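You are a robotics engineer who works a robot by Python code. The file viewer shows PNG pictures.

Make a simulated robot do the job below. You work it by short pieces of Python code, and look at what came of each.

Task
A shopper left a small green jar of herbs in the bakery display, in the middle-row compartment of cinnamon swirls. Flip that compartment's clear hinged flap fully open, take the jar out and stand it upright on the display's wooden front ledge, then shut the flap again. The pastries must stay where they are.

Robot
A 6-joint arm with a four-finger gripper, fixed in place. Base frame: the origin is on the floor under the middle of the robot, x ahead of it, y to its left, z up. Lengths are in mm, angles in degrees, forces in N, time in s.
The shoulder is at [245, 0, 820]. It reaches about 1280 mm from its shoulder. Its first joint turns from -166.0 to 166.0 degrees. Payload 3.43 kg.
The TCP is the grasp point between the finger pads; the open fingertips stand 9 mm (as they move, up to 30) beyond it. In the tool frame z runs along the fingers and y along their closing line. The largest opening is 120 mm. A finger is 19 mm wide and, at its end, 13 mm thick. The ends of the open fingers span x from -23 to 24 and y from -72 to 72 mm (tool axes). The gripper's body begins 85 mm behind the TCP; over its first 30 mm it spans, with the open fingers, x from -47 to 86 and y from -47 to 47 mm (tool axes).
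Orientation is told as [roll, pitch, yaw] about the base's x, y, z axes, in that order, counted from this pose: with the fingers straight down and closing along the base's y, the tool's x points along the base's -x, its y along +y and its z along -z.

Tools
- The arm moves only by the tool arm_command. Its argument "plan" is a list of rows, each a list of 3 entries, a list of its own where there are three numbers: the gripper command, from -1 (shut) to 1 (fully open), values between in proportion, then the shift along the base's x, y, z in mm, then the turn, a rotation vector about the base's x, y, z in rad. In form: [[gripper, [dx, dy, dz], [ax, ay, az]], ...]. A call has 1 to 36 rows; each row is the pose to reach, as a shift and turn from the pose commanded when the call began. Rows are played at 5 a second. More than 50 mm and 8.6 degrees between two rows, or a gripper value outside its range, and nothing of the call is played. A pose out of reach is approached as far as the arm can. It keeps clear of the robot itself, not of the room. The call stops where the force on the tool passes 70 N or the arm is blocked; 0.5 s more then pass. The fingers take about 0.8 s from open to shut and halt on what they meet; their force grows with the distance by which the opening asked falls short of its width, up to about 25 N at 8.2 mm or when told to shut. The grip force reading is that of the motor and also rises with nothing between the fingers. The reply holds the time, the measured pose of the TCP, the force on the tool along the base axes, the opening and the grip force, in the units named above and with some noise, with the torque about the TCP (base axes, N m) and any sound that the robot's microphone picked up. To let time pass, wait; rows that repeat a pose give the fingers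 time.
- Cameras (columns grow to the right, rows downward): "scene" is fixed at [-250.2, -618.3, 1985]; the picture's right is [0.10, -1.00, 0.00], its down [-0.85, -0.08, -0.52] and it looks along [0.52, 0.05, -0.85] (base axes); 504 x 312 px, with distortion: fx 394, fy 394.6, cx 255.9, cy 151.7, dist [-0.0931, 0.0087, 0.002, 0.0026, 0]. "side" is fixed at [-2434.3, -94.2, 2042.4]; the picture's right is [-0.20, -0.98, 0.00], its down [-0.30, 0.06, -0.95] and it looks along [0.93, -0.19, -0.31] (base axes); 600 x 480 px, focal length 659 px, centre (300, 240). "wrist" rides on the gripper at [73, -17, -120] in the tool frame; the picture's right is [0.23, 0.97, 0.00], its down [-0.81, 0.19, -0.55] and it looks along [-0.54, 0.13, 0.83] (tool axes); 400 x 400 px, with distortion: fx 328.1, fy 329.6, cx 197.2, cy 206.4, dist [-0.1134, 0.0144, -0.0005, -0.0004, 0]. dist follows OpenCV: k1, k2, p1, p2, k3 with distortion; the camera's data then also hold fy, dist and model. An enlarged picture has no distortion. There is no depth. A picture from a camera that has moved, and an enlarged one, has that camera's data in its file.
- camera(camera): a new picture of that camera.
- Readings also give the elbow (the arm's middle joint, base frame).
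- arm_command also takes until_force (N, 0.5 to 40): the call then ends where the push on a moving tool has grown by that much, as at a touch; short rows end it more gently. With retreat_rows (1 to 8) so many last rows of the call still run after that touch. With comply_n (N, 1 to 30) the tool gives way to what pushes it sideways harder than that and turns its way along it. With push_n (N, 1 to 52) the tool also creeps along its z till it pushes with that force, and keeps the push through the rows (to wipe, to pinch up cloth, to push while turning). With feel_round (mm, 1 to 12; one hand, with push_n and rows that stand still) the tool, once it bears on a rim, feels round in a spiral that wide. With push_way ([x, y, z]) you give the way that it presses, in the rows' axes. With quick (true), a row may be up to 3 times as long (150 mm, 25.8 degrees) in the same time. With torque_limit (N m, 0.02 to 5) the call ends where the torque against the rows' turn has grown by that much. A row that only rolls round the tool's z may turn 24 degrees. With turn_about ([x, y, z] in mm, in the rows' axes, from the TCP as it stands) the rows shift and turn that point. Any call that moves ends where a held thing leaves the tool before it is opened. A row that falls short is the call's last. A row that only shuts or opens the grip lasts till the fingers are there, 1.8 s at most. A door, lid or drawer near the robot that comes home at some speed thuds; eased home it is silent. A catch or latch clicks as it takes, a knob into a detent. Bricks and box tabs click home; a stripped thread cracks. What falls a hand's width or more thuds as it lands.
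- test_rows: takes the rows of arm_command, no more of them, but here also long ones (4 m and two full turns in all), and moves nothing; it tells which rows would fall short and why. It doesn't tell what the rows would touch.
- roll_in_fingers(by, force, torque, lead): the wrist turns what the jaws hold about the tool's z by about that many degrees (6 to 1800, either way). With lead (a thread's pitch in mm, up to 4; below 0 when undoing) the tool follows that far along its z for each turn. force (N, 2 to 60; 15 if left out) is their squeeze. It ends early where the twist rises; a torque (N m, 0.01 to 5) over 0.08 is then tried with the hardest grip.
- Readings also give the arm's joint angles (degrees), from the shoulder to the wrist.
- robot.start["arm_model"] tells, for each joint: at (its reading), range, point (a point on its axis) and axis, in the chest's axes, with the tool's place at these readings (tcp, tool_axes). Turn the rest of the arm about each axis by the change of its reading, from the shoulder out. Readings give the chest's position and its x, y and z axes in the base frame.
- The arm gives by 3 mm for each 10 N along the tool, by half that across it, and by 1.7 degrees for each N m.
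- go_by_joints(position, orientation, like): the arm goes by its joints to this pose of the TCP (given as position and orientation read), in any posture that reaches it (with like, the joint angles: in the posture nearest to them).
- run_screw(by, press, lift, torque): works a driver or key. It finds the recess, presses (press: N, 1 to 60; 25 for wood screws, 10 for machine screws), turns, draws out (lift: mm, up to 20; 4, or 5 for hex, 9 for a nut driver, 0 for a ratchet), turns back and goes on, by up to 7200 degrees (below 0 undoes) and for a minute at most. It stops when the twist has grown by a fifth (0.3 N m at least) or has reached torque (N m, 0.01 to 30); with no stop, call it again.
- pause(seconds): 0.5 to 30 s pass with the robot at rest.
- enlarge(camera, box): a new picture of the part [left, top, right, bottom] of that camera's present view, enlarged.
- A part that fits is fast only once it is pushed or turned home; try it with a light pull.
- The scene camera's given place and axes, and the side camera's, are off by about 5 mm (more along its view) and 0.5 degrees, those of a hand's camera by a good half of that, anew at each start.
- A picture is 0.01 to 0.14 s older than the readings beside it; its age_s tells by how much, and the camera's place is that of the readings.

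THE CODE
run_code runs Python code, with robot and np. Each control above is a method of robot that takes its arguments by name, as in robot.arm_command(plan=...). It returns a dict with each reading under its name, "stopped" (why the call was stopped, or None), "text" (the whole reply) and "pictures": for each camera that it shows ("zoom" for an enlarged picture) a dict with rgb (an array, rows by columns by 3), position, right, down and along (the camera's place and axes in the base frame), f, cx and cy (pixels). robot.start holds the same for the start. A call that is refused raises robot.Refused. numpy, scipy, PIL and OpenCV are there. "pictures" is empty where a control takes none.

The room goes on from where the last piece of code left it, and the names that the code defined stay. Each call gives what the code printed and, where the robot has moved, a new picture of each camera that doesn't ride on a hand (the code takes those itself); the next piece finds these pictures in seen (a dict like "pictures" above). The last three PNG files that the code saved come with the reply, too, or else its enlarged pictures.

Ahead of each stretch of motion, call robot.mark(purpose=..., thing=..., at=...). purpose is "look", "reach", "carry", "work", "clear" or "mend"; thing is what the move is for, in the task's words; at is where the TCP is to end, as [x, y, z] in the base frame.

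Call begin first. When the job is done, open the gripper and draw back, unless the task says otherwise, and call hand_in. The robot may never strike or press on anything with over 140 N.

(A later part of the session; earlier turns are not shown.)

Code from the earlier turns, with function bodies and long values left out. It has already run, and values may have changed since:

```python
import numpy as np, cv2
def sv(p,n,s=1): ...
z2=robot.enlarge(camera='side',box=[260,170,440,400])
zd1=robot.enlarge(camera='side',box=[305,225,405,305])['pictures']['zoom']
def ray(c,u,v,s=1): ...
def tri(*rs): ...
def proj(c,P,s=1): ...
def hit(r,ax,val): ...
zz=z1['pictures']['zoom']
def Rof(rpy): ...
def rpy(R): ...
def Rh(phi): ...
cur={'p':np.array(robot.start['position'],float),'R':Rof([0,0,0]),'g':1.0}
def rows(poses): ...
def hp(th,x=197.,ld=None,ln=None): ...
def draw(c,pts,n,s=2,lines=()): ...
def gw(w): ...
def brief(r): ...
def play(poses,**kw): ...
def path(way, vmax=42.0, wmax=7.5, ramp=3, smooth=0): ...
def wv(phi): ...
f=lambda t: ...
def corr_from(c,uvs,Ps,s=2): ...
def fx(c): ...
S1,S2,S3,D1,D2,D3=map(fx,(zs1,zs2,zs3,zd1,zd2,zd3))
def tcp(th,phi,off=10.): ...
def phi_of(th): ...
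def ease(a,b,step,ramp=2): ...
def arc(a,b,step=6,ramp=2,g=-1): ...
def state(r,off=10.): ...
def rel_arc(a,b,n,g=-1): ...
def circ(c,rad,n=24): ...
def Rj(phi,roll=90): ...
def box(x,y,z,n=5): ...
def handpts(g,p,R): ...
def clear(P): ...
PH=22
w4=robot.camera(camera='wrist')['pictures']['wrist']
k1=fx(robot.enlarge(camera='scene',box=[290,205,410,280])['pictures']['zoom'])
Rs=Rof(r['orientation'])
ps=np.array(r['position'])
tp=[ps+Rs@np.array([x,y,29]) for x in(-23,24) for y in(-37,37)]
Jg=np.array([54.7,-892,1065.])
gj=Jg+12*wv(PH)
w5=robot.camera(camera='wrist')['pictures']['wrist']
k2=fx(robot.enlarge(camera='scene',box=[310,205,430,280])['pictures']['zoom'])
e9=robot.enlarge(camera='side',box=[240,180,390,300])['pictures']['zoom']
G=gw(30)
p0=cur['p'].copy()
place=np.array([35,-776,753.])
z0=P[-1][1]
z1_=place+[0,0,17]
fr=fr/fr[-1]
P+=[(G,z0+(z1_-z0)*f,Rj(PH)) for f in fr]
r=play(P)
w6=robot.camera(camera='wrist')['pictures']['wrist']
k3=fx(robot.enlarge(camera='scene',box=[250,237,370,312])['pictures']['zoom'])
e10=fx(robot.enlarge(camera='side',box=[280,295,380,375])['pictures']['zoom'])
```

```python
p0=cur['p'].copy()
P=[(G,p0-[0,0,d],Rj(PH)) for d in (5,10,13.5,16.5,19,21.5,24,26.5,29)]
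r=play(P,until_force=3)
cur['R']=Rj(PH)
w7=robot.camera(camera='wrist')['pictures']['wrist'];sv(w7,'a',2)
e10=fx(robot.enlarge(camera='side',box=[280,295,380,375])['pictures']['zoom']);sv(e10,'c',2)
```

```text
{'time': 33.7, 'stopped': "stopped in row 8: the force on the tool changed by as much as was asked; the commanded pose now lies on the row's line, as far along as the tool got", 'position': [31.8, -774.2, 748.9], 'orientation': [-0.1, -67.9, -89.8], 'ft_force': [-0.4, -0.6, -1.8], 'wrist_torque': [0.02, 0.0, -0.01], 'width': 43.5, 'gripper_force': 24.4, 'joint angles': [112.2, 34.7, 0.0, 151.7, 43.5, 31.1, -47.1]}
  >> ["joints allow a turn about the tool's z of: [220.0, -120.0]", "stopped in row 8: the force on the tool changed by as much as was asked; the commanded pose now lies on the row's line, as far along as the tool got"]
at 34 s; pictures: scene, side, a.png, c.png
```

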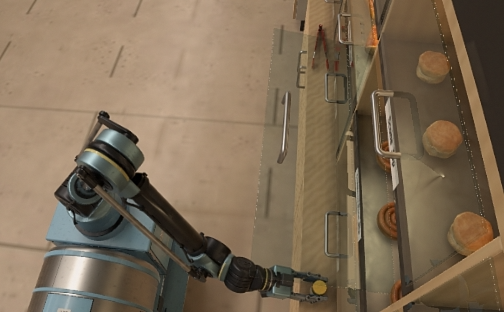

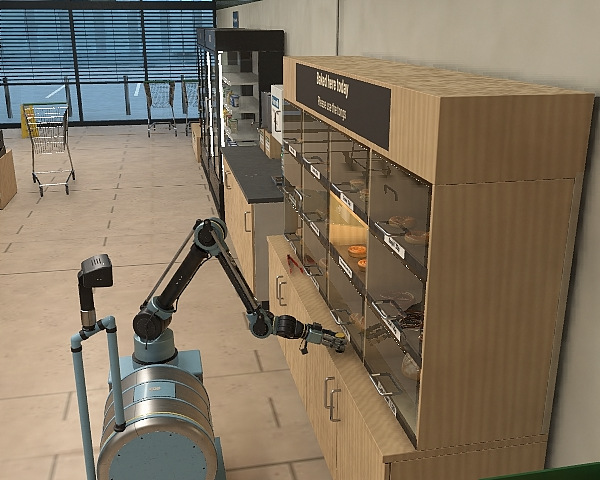

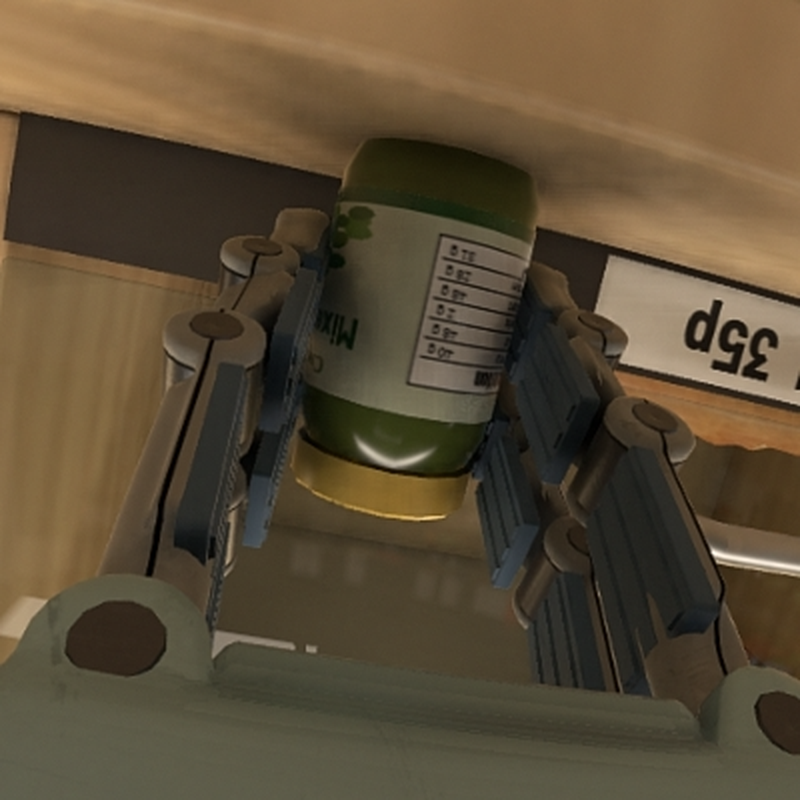

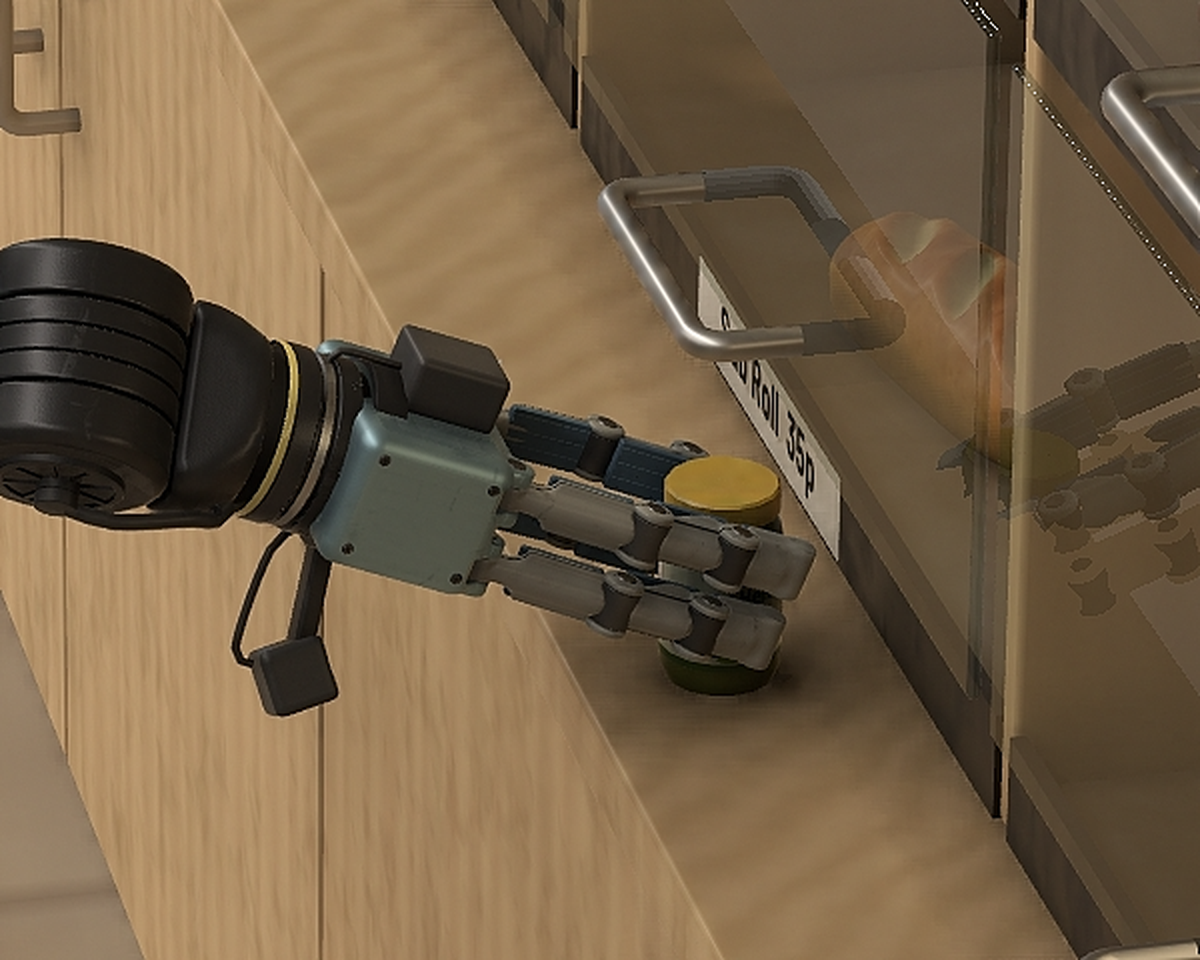

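```python
p0=cur['p']-[0,0,1.0];out=p0+85*wv(PH)+[0,0,8]
robot.mark(purpose='clear',thing="small green jar of herbs on the ledge",at=[float(a) for a in out])
P=[(G,p0,Rj(PH)),(gw(68),p0,Rj(PH))]+[(gw(68),p0+d*wv(PH)+[0,0,u],Rj(PH)) for d,u in ((12,0),(36,1),(64,4),(85,8))]
r=play(P)
w8=robot.camera(camera='wrist')['pictures']['wrist'];sv(w8,'a',2)
e10=fx(robot.enlarge(camera='side',box=[280,295,380,375])['pictures']['zoom']);sv(e10,'b',2)
e11=robot.enlarge(camera='side',box=[270,170,370,250])['pictures']['zoom'];sv(e11,'c',2)
```

```text
{'time': 35.6, 'stopped': None, 'position': [32.8, -694.9, 788.2], 'orientation': [-0.2, -67.9, -89.7], 'ft_force': [-0.1, -0.5, -0.6], 'wrist_torque': [0.02, -0.02, 0.02], 'width': 67.7, 'gripper_force': 0.1, 'joint angles': [115.5, 25.5, 0.0, 152.3, 47.1, 33.4, -51.5]}
  >> ["joints allow a turn about the tool's z of: [220.0, -120.0]"]
at 36 s; pictures: scene, side, a.png, b.png, c.png
```

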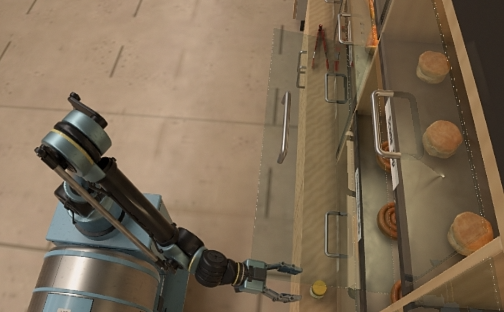

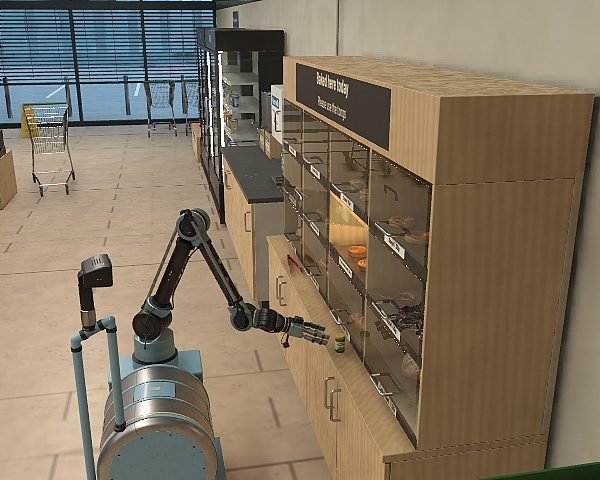

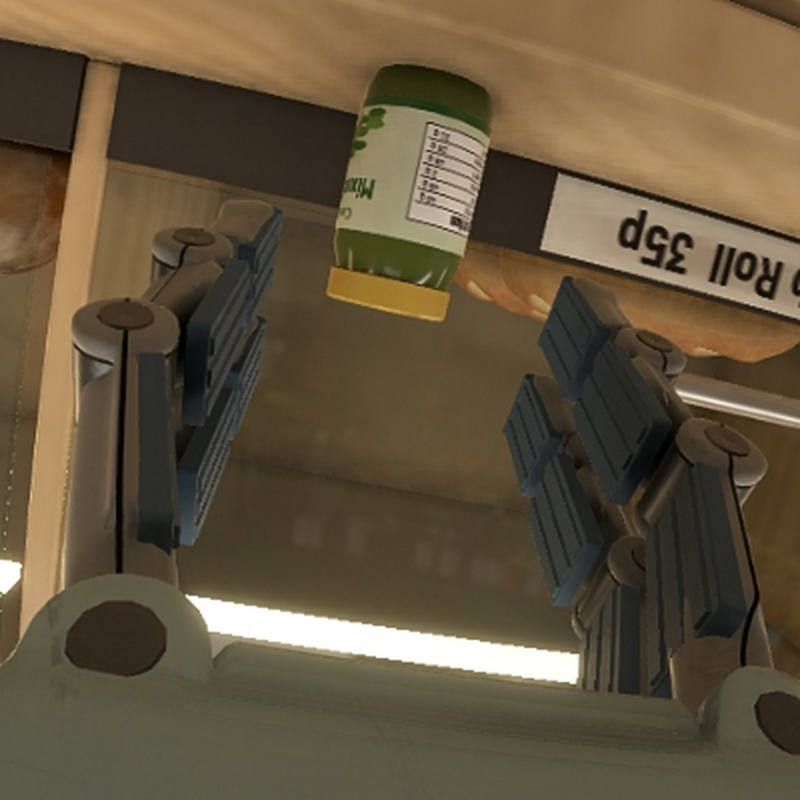

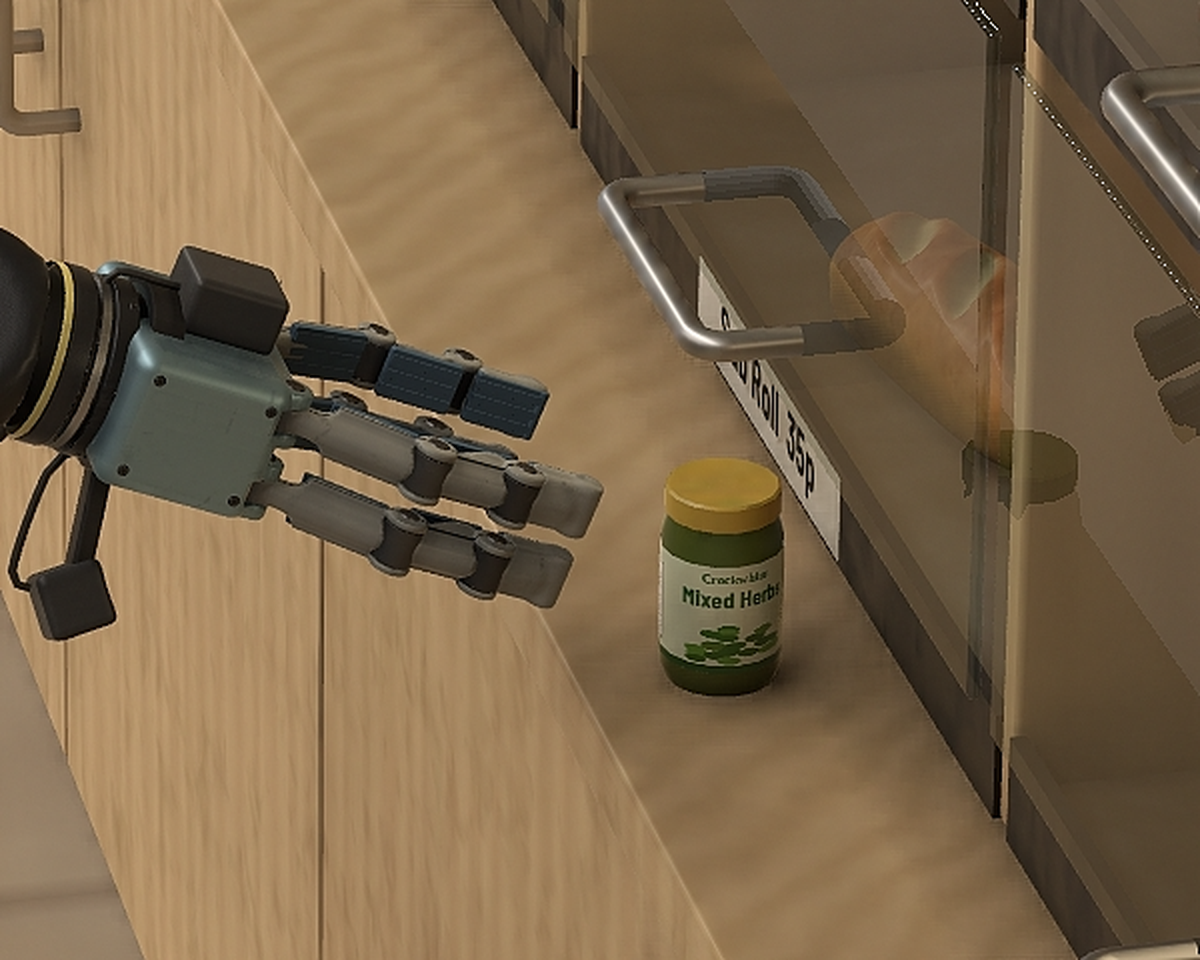

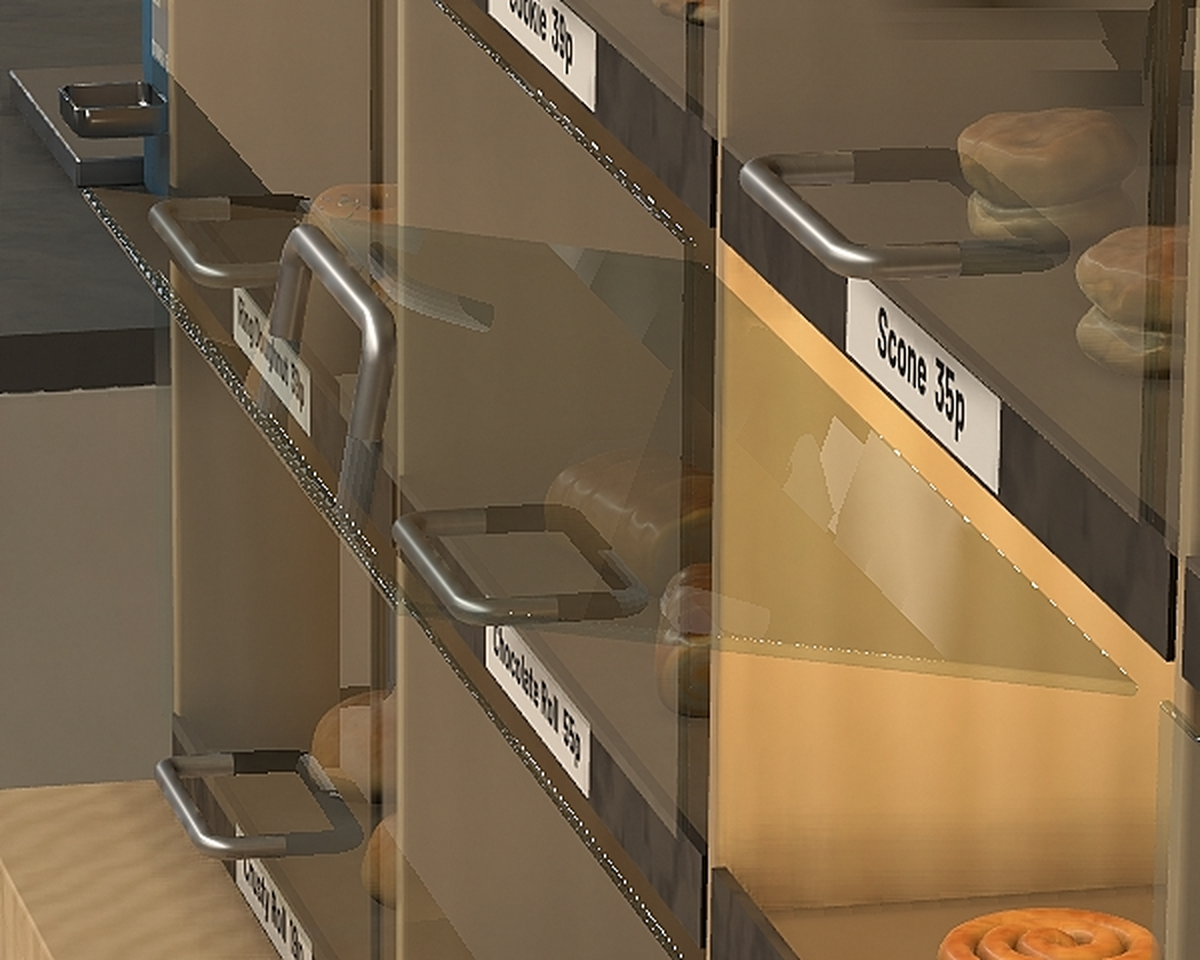

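```python
cur['p']=np.array(r['position'],float)
go=np.array([198,-628.9,1377.3]);preo=go+45*wv(56)
P=path([(gw(45),np.array([160,-505,1270.]),Rj(46,22)),(gw(38),np.array([182,-505,1385.]),Rj(53,6)),(gw(34),go+95*wv(56)+[0,15,-12],Rh(56)),(gw(32),preo,Rh(56))],vmax=46,wmax=8,ramp=2,smooth=1.0)
print(len(P),clear(P),robot.test_rows(plan=rows(P))['text'])
assert min(clear(P))>25
robot.mark(purpose='reach',thing="handle of the open flap",at=[float(a) for a in go])
r=play(P)
w9=robot.camera(camera='wrist')['pictures']['wrist']
draw(w9,[[x,-634.5,1369] for x in (130,160,198,235,266)],'a',2)
e11=robot.enlarge(camera='side',box=[250,140,350,220])['pictures']['zoom'];sv(e11,'c',2)
```

```text
20 [378, 354, 321, 281, 243, 207, 174, 149, 126, 102, 85, 75, 57, 43, 43, 61, 74, 65, 51, 42] every row is in reach
{'time': 40.0, 'stopped': None, 'position': [198.4, -604.2, 1414.3], 'orientation': [-34.2, -0.2, 0.1], 'ft_force': [-0.1, 0.1, 0.5], 'wrist_torque': [0.0, -0.04, -0.02], 'width': 33.6, 'gripper_force': 0.0, 'joint angles': [98.3, 5.9, 0.0, 46.8, 6.5, 56.3, -100.1]}
  >> ["joints allow a turn about the tool's z of: [270.0, -70.0]"]
at 40 s; pictures: scene, side, a.png, c.png
```

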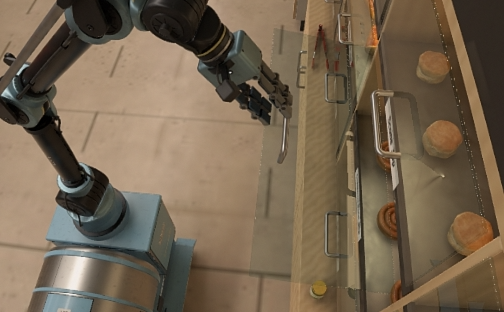

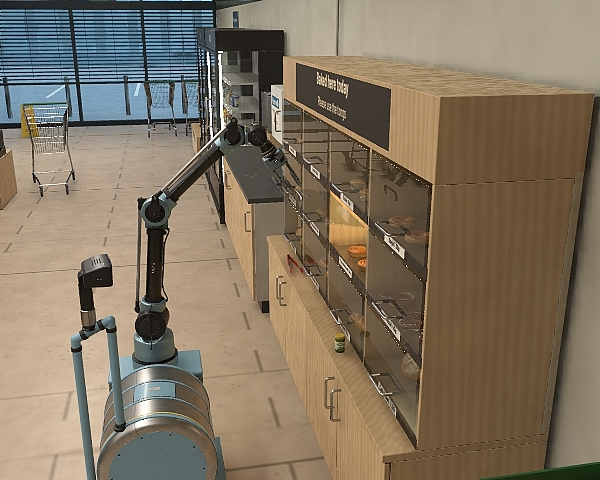

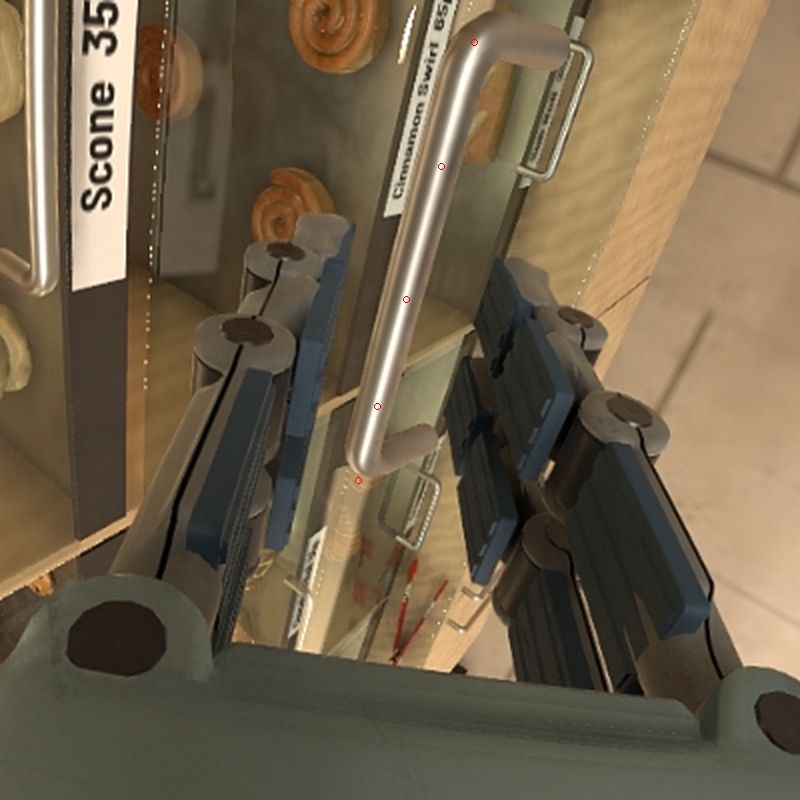

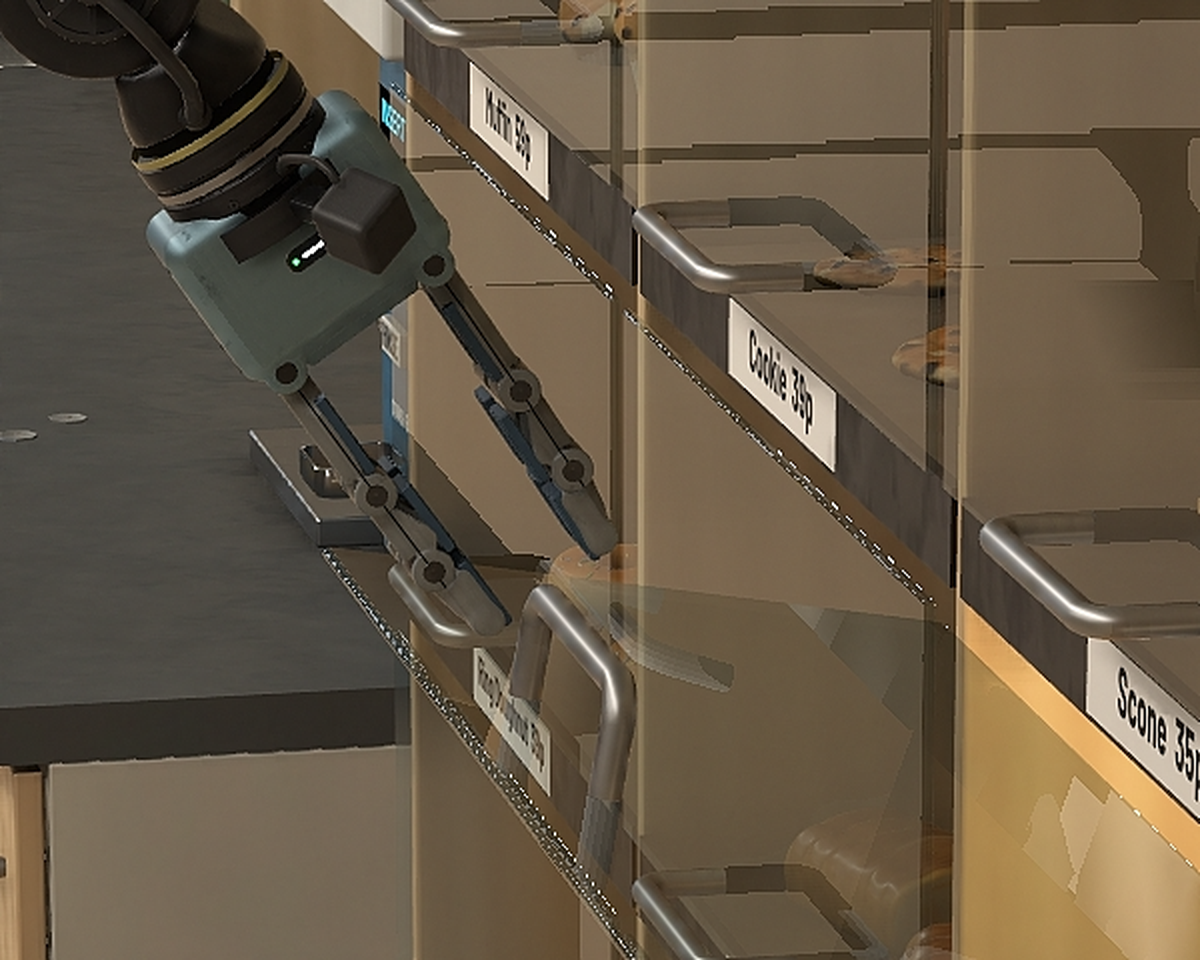

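```python
cur['p']=np.array(r['position'],float)
P=path([(gw(30),go,Rh(56))],vmax=25,ramp=1)+[(-1,go,Rh(56))]
r=play(P)
H=np.array([-841.0,1295.5]);Ld,Ln=215.4,38.9;XH=198.
th=state(r)
assert r['stopped'] is None and 8<r['width']<14 and np.linalg.norm(r['ft_force'])<15
robot.mark(purpose='work',thing="clear hinged flap of the cinnamon swirl compartment (shut)",at=[float(a) for a in tcp(0,20)])
r=play(arc(th,4,step=6.5,ramp=2));th=state(r)
w10=robot.camera(camera='wrist')['pictures']['wrist'];sv(w10,'a',2)
sv(robot.enlarge(camera='side',box=[270,210,370,290])['pictures']['zoom'],'b',2)
```

```text
{'time': 41.5, 'stopped': None, 'position': [197.7, -629.4, 1376.7], 'orientation': [-34.3, -0.2, -0.1], 'ft_force': [0.6, 2.7, 1.3], 'wrist_torque': [0.01, -0.09, -0.1], 'width': 11.8, 'gripper_force': 24.4, 'joint angles': [97.9, 4.8, 0.0, 53.5, 6.2, 56.2, -99.4]}
  >> ["joints allow a turn about the tool's z of: [270.0, -70.0]"]
bar [ 197.7 -635.  1368.4] th 99.3 rad 218.5 (model 218.9) Frad 3.0 Ftan 0.3
{'time': 45.3, 'stopped': None, 'position': [197.9, -777.7, 1086.8], 'orientation': [-69.0, 0.2, -0.3], 'ft_force': [-3.8, 3.3, 2.1], 'wrist_torque': [-0.11, 0.08, -0.07], 'width': 11.2, 'gripper_force': 24.7, 'joint angles': [96.4, 4.0, 0.0, 108.6, 16.2, 21.9, -106.9]}
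  >> ["joints allow a turn about the tool's z of: [270.0, -70.0]"]
bar [ 197.8 -787.  1083.2] th 4.0 rad 219.0 (model 218.9) Frad -1.2 Ftan 3.7
at 45 s; pictures: scene, side, a.png, b.png
```

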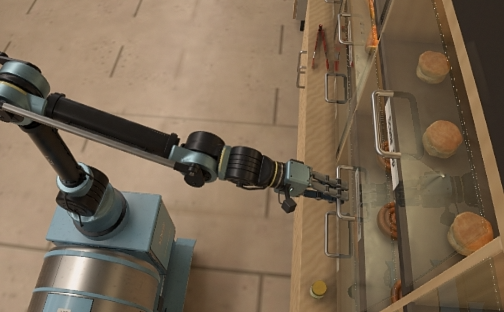

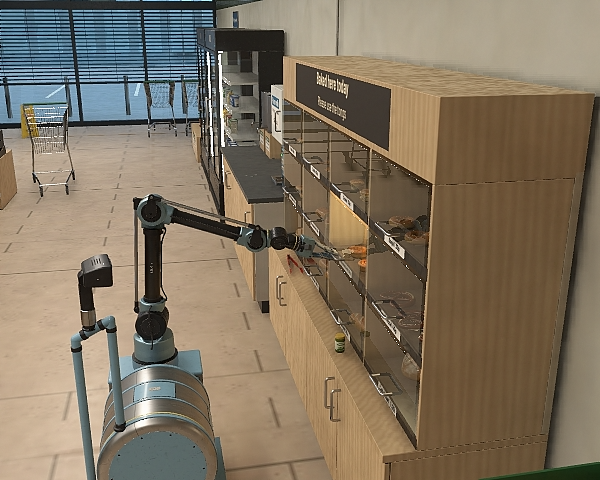

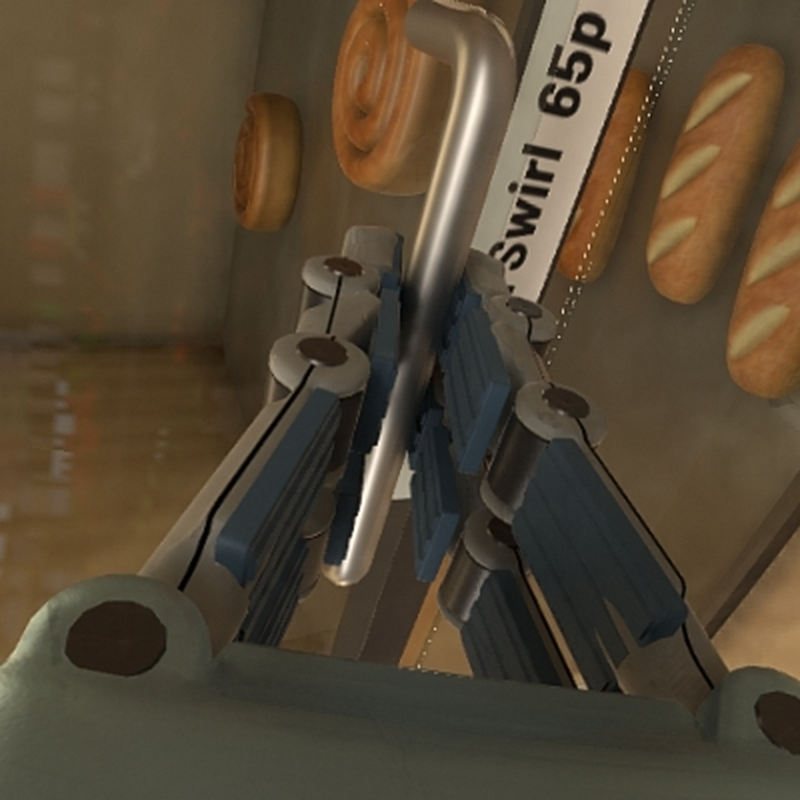

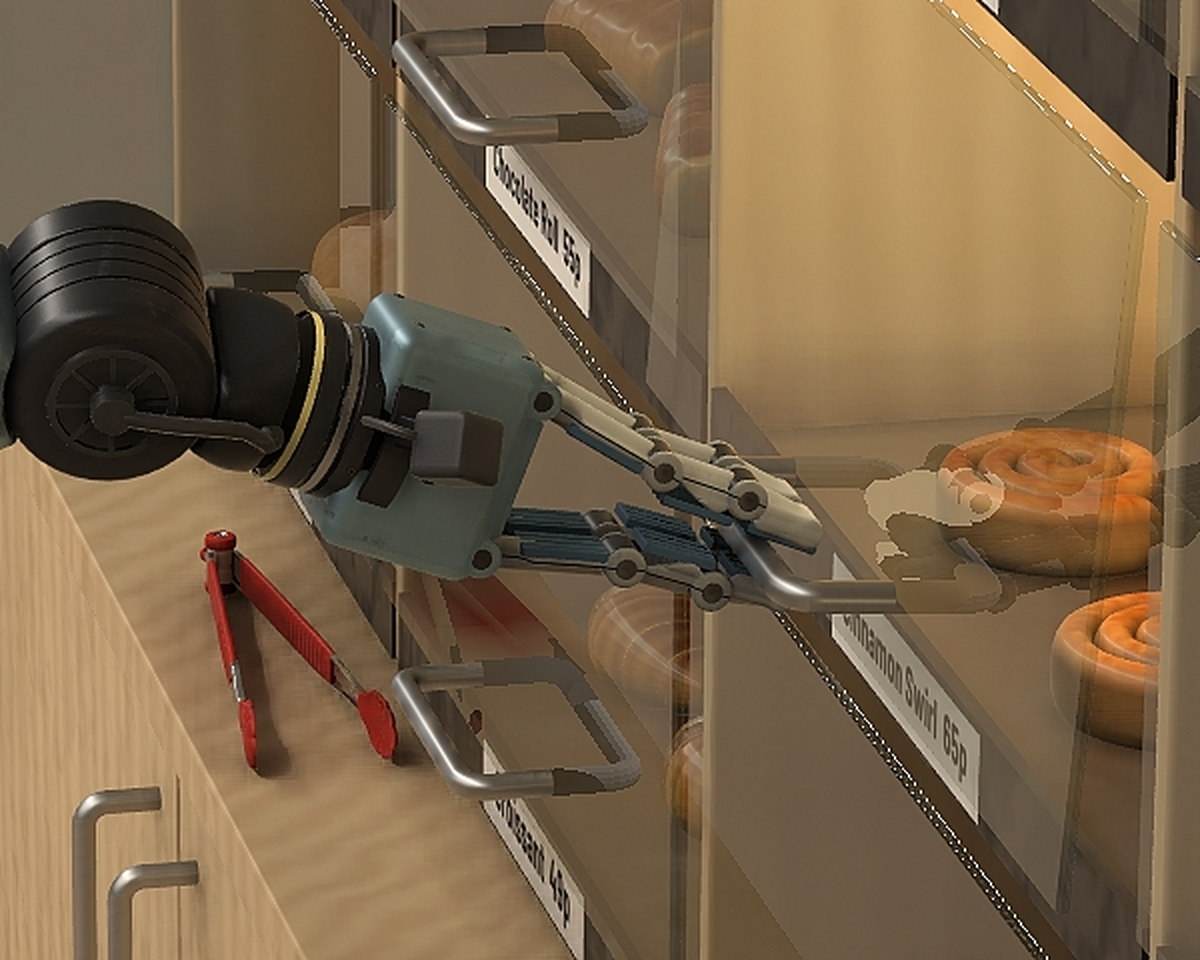

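```python
P=[(-1,tcp(t,phi_of(t)),Rh(phi_of(t))) for t in (2.8,1.6,0.7,0,-0.6,-1.2,-1.7)]
r=play(P,until_force=6);th=state(r)
c1=robot.enlarge(camera='side',box=[305,225,405,305])['pictures']['zoom'];sv(c1,'b',2)
```

```text
{'time': 47.3, 'stopped': "stopped in row 7: the force on the tool changed by as much as was asked; the commanded pose now lies on the row's line, as far along as the tool got", 'position': [196.7, -794.1, 1082.7], 'orientation': [-70.2, 0.3, -0.3], 'ft_force': [-2.0, 0.1, 2.1], 'wrist_torque': [0.04, -0.02, 0.05], 'width': 11.2, 'gripper_force': 25.4, 'joint angles': [96.2, 6.0, 0.0, 109.6, 16.5, 20.5, -107.0]}
  >> ["joints allow a turn about the tool's z of: [270.0, -70.0]", "stopped in row 7: the force on the tool changed by as much as was asked; the commanded pose now lies on the row's line, as far along as the tool got"]
bar [ 196.6 -803.5 1079.3] th -0.4 rad 219.4 (model 218.9) Frad -2.1 Ftan 0.5
at 47 s; pictures: scene, side, b.png
```

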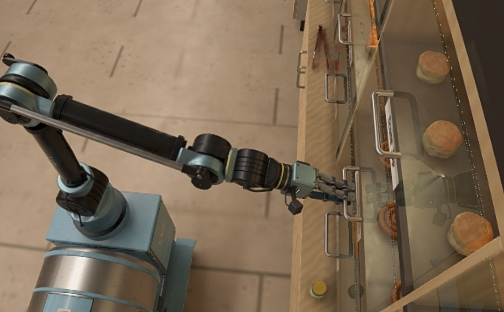

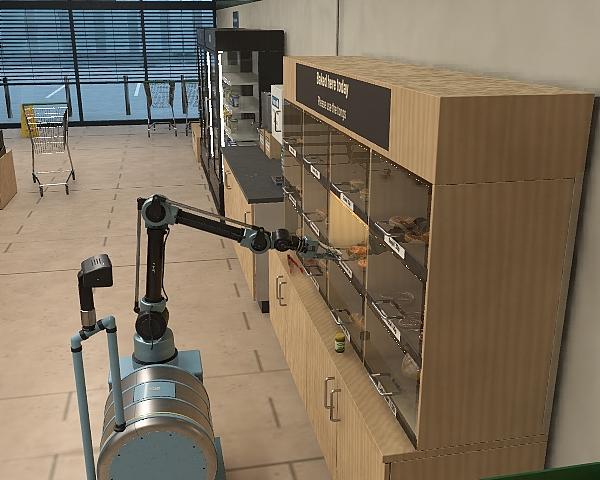

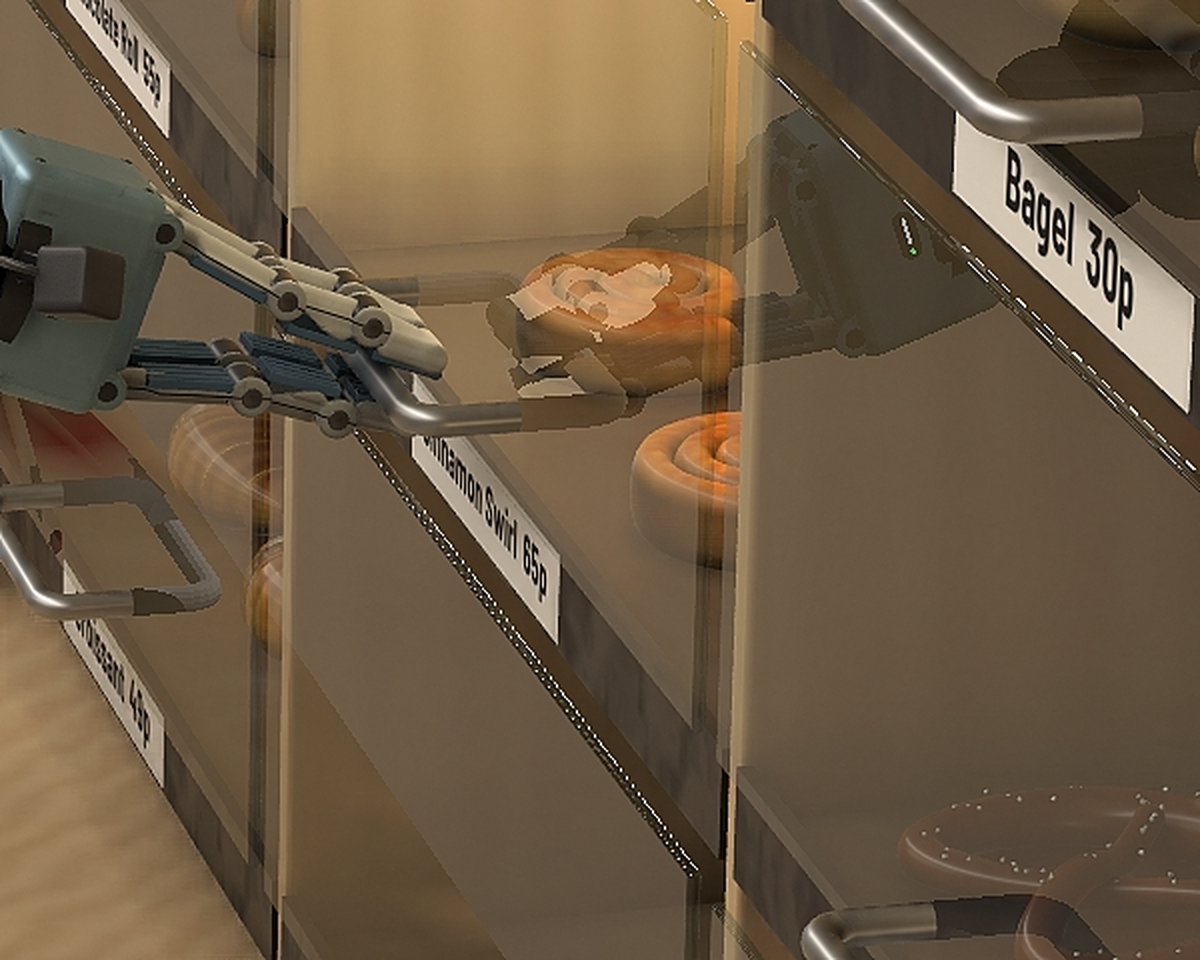

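```python
p0=cur['p'].copy();out=p0+170*wv(20)
robot.mark(purpose='clear',thing="handle of the shut flap",at=[float(a) for a in out])
cur['g']=gw(34)
P=[(gw(34),p0,cur['R'])]+path([(gw(38),p0+30*wv(20),cur['R']),(1,out,cur['R'])],vmax=40,ramp=2)
r=play(P)
c1=robot.enlarge(camera='side',box=[305,225,405,305])['pictures']['zoom']
c2=robot.enlarge(camera='scene',box=[290,130,470,310])['pictures']['zoom']
c3=robot.enlarge(camera='side',box=[260,170,440,400])['pictures']['zoom']
sv(np.hstack([zd1['rgb'],c1['rgb']]),'a',1.3);sv(np.hstack([zz['rgb'],c2['rgb']]),'b',1.5);sv(np.hstack([z2['pictures']['zoom']['rgb'],c3['rgb']]),'c',1.3)
```

```text
{'time': 49.5, 'stopped': None, 'position': [196.8, -634.9, 1140.2], 'orientation': [-70.1, 0.3, -0.3], 'ft_force': [0.0, -0.9, 0.4], 'wrist_torque': [0.02, 0.0, -0.03], 'width': 119.8, 'gripper_force': 0.1, 'joint angles': [98.8, -14.4, 0.0, 99.9, 23.0, 21.7, -113.9]}
  >> ["joints allow a turn about the tool's z of: [280.0, -60.0]"]
at 50 s; pictures: scene, side, a.png, b.png, c.png
```

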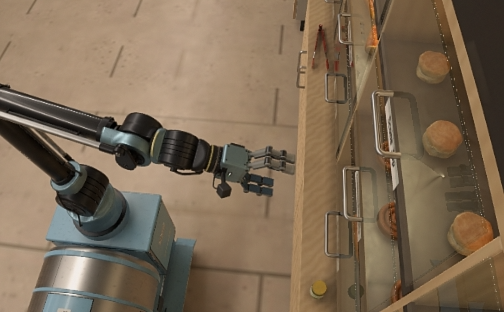

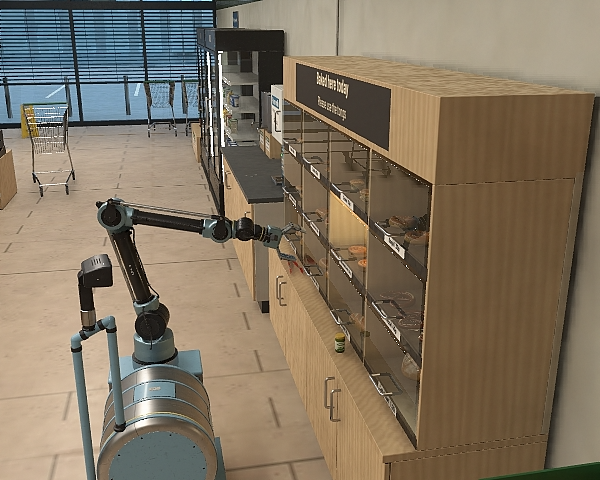

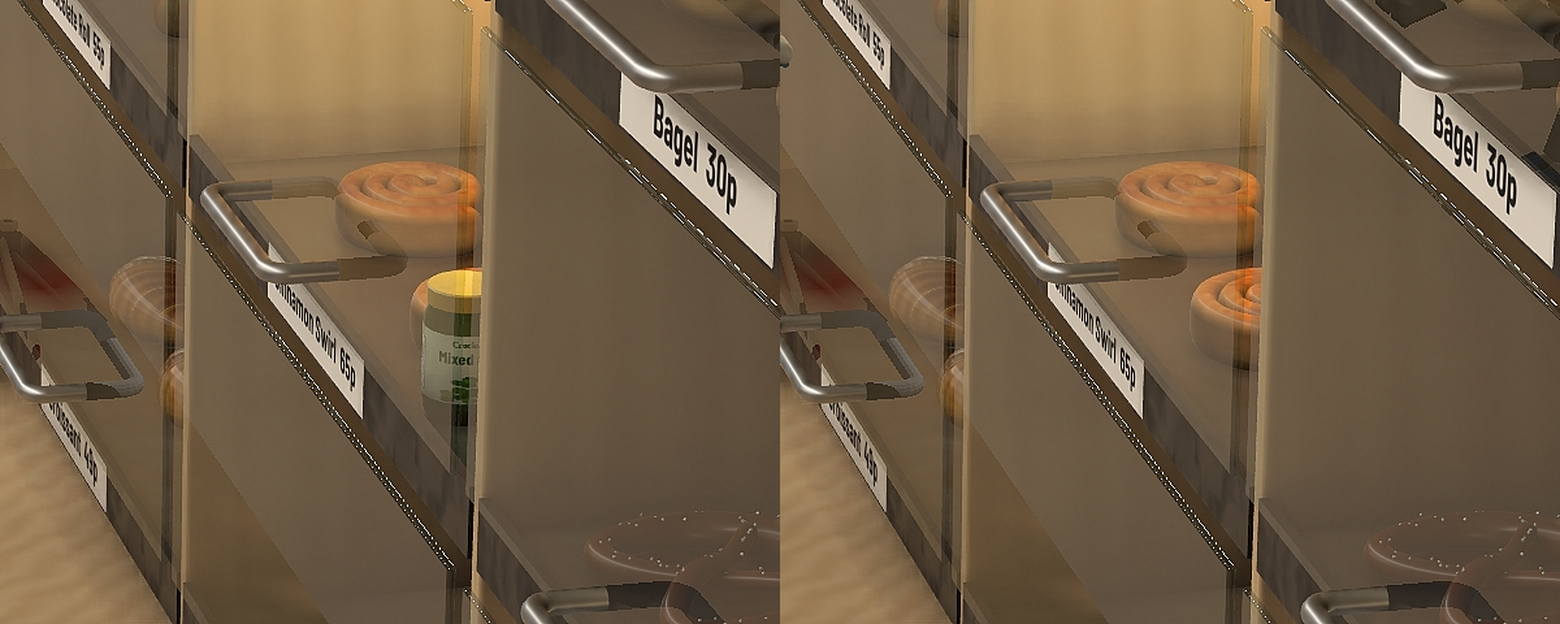

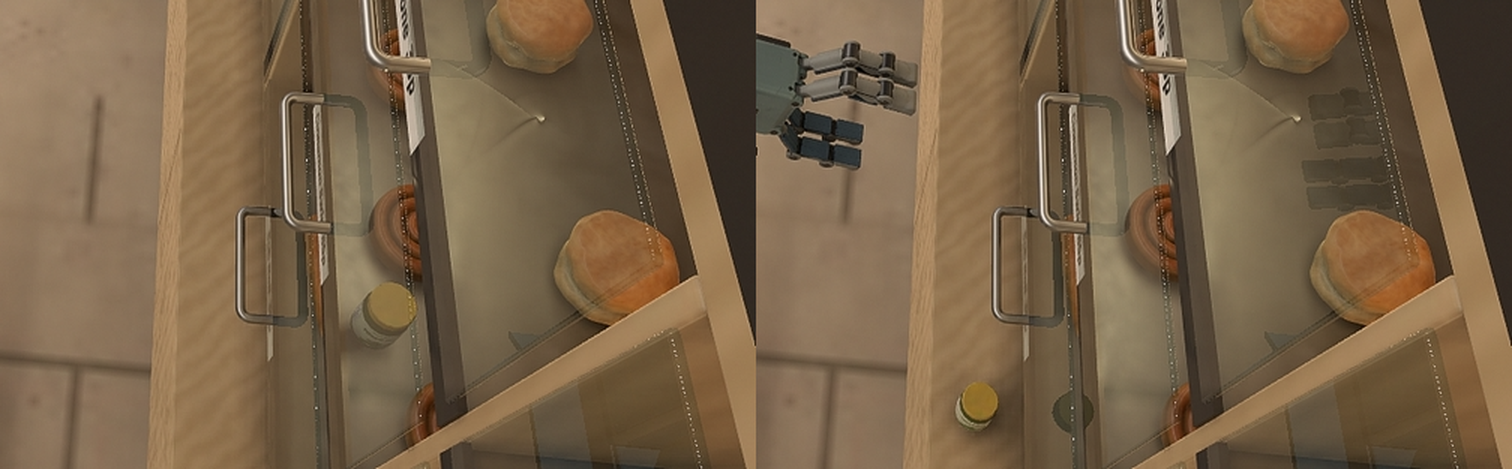

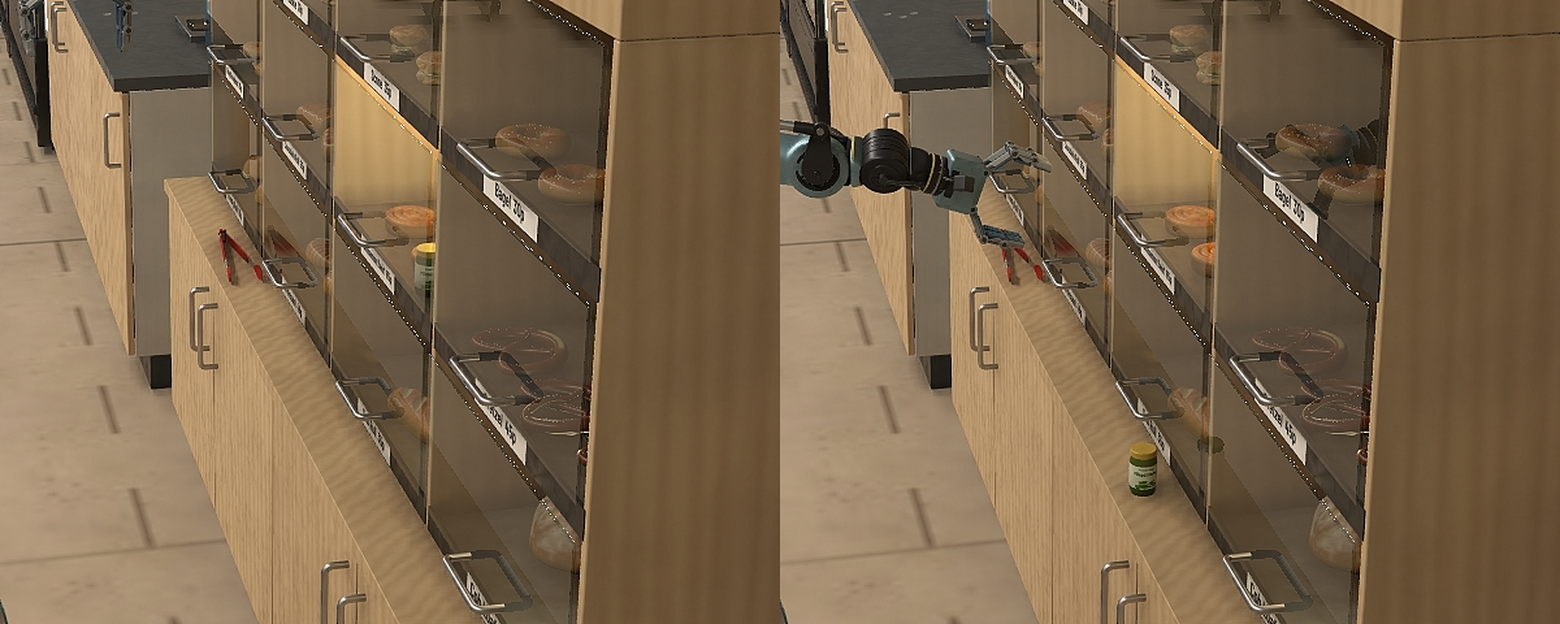

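Request:
hand_in()

```text
Handed in.
```

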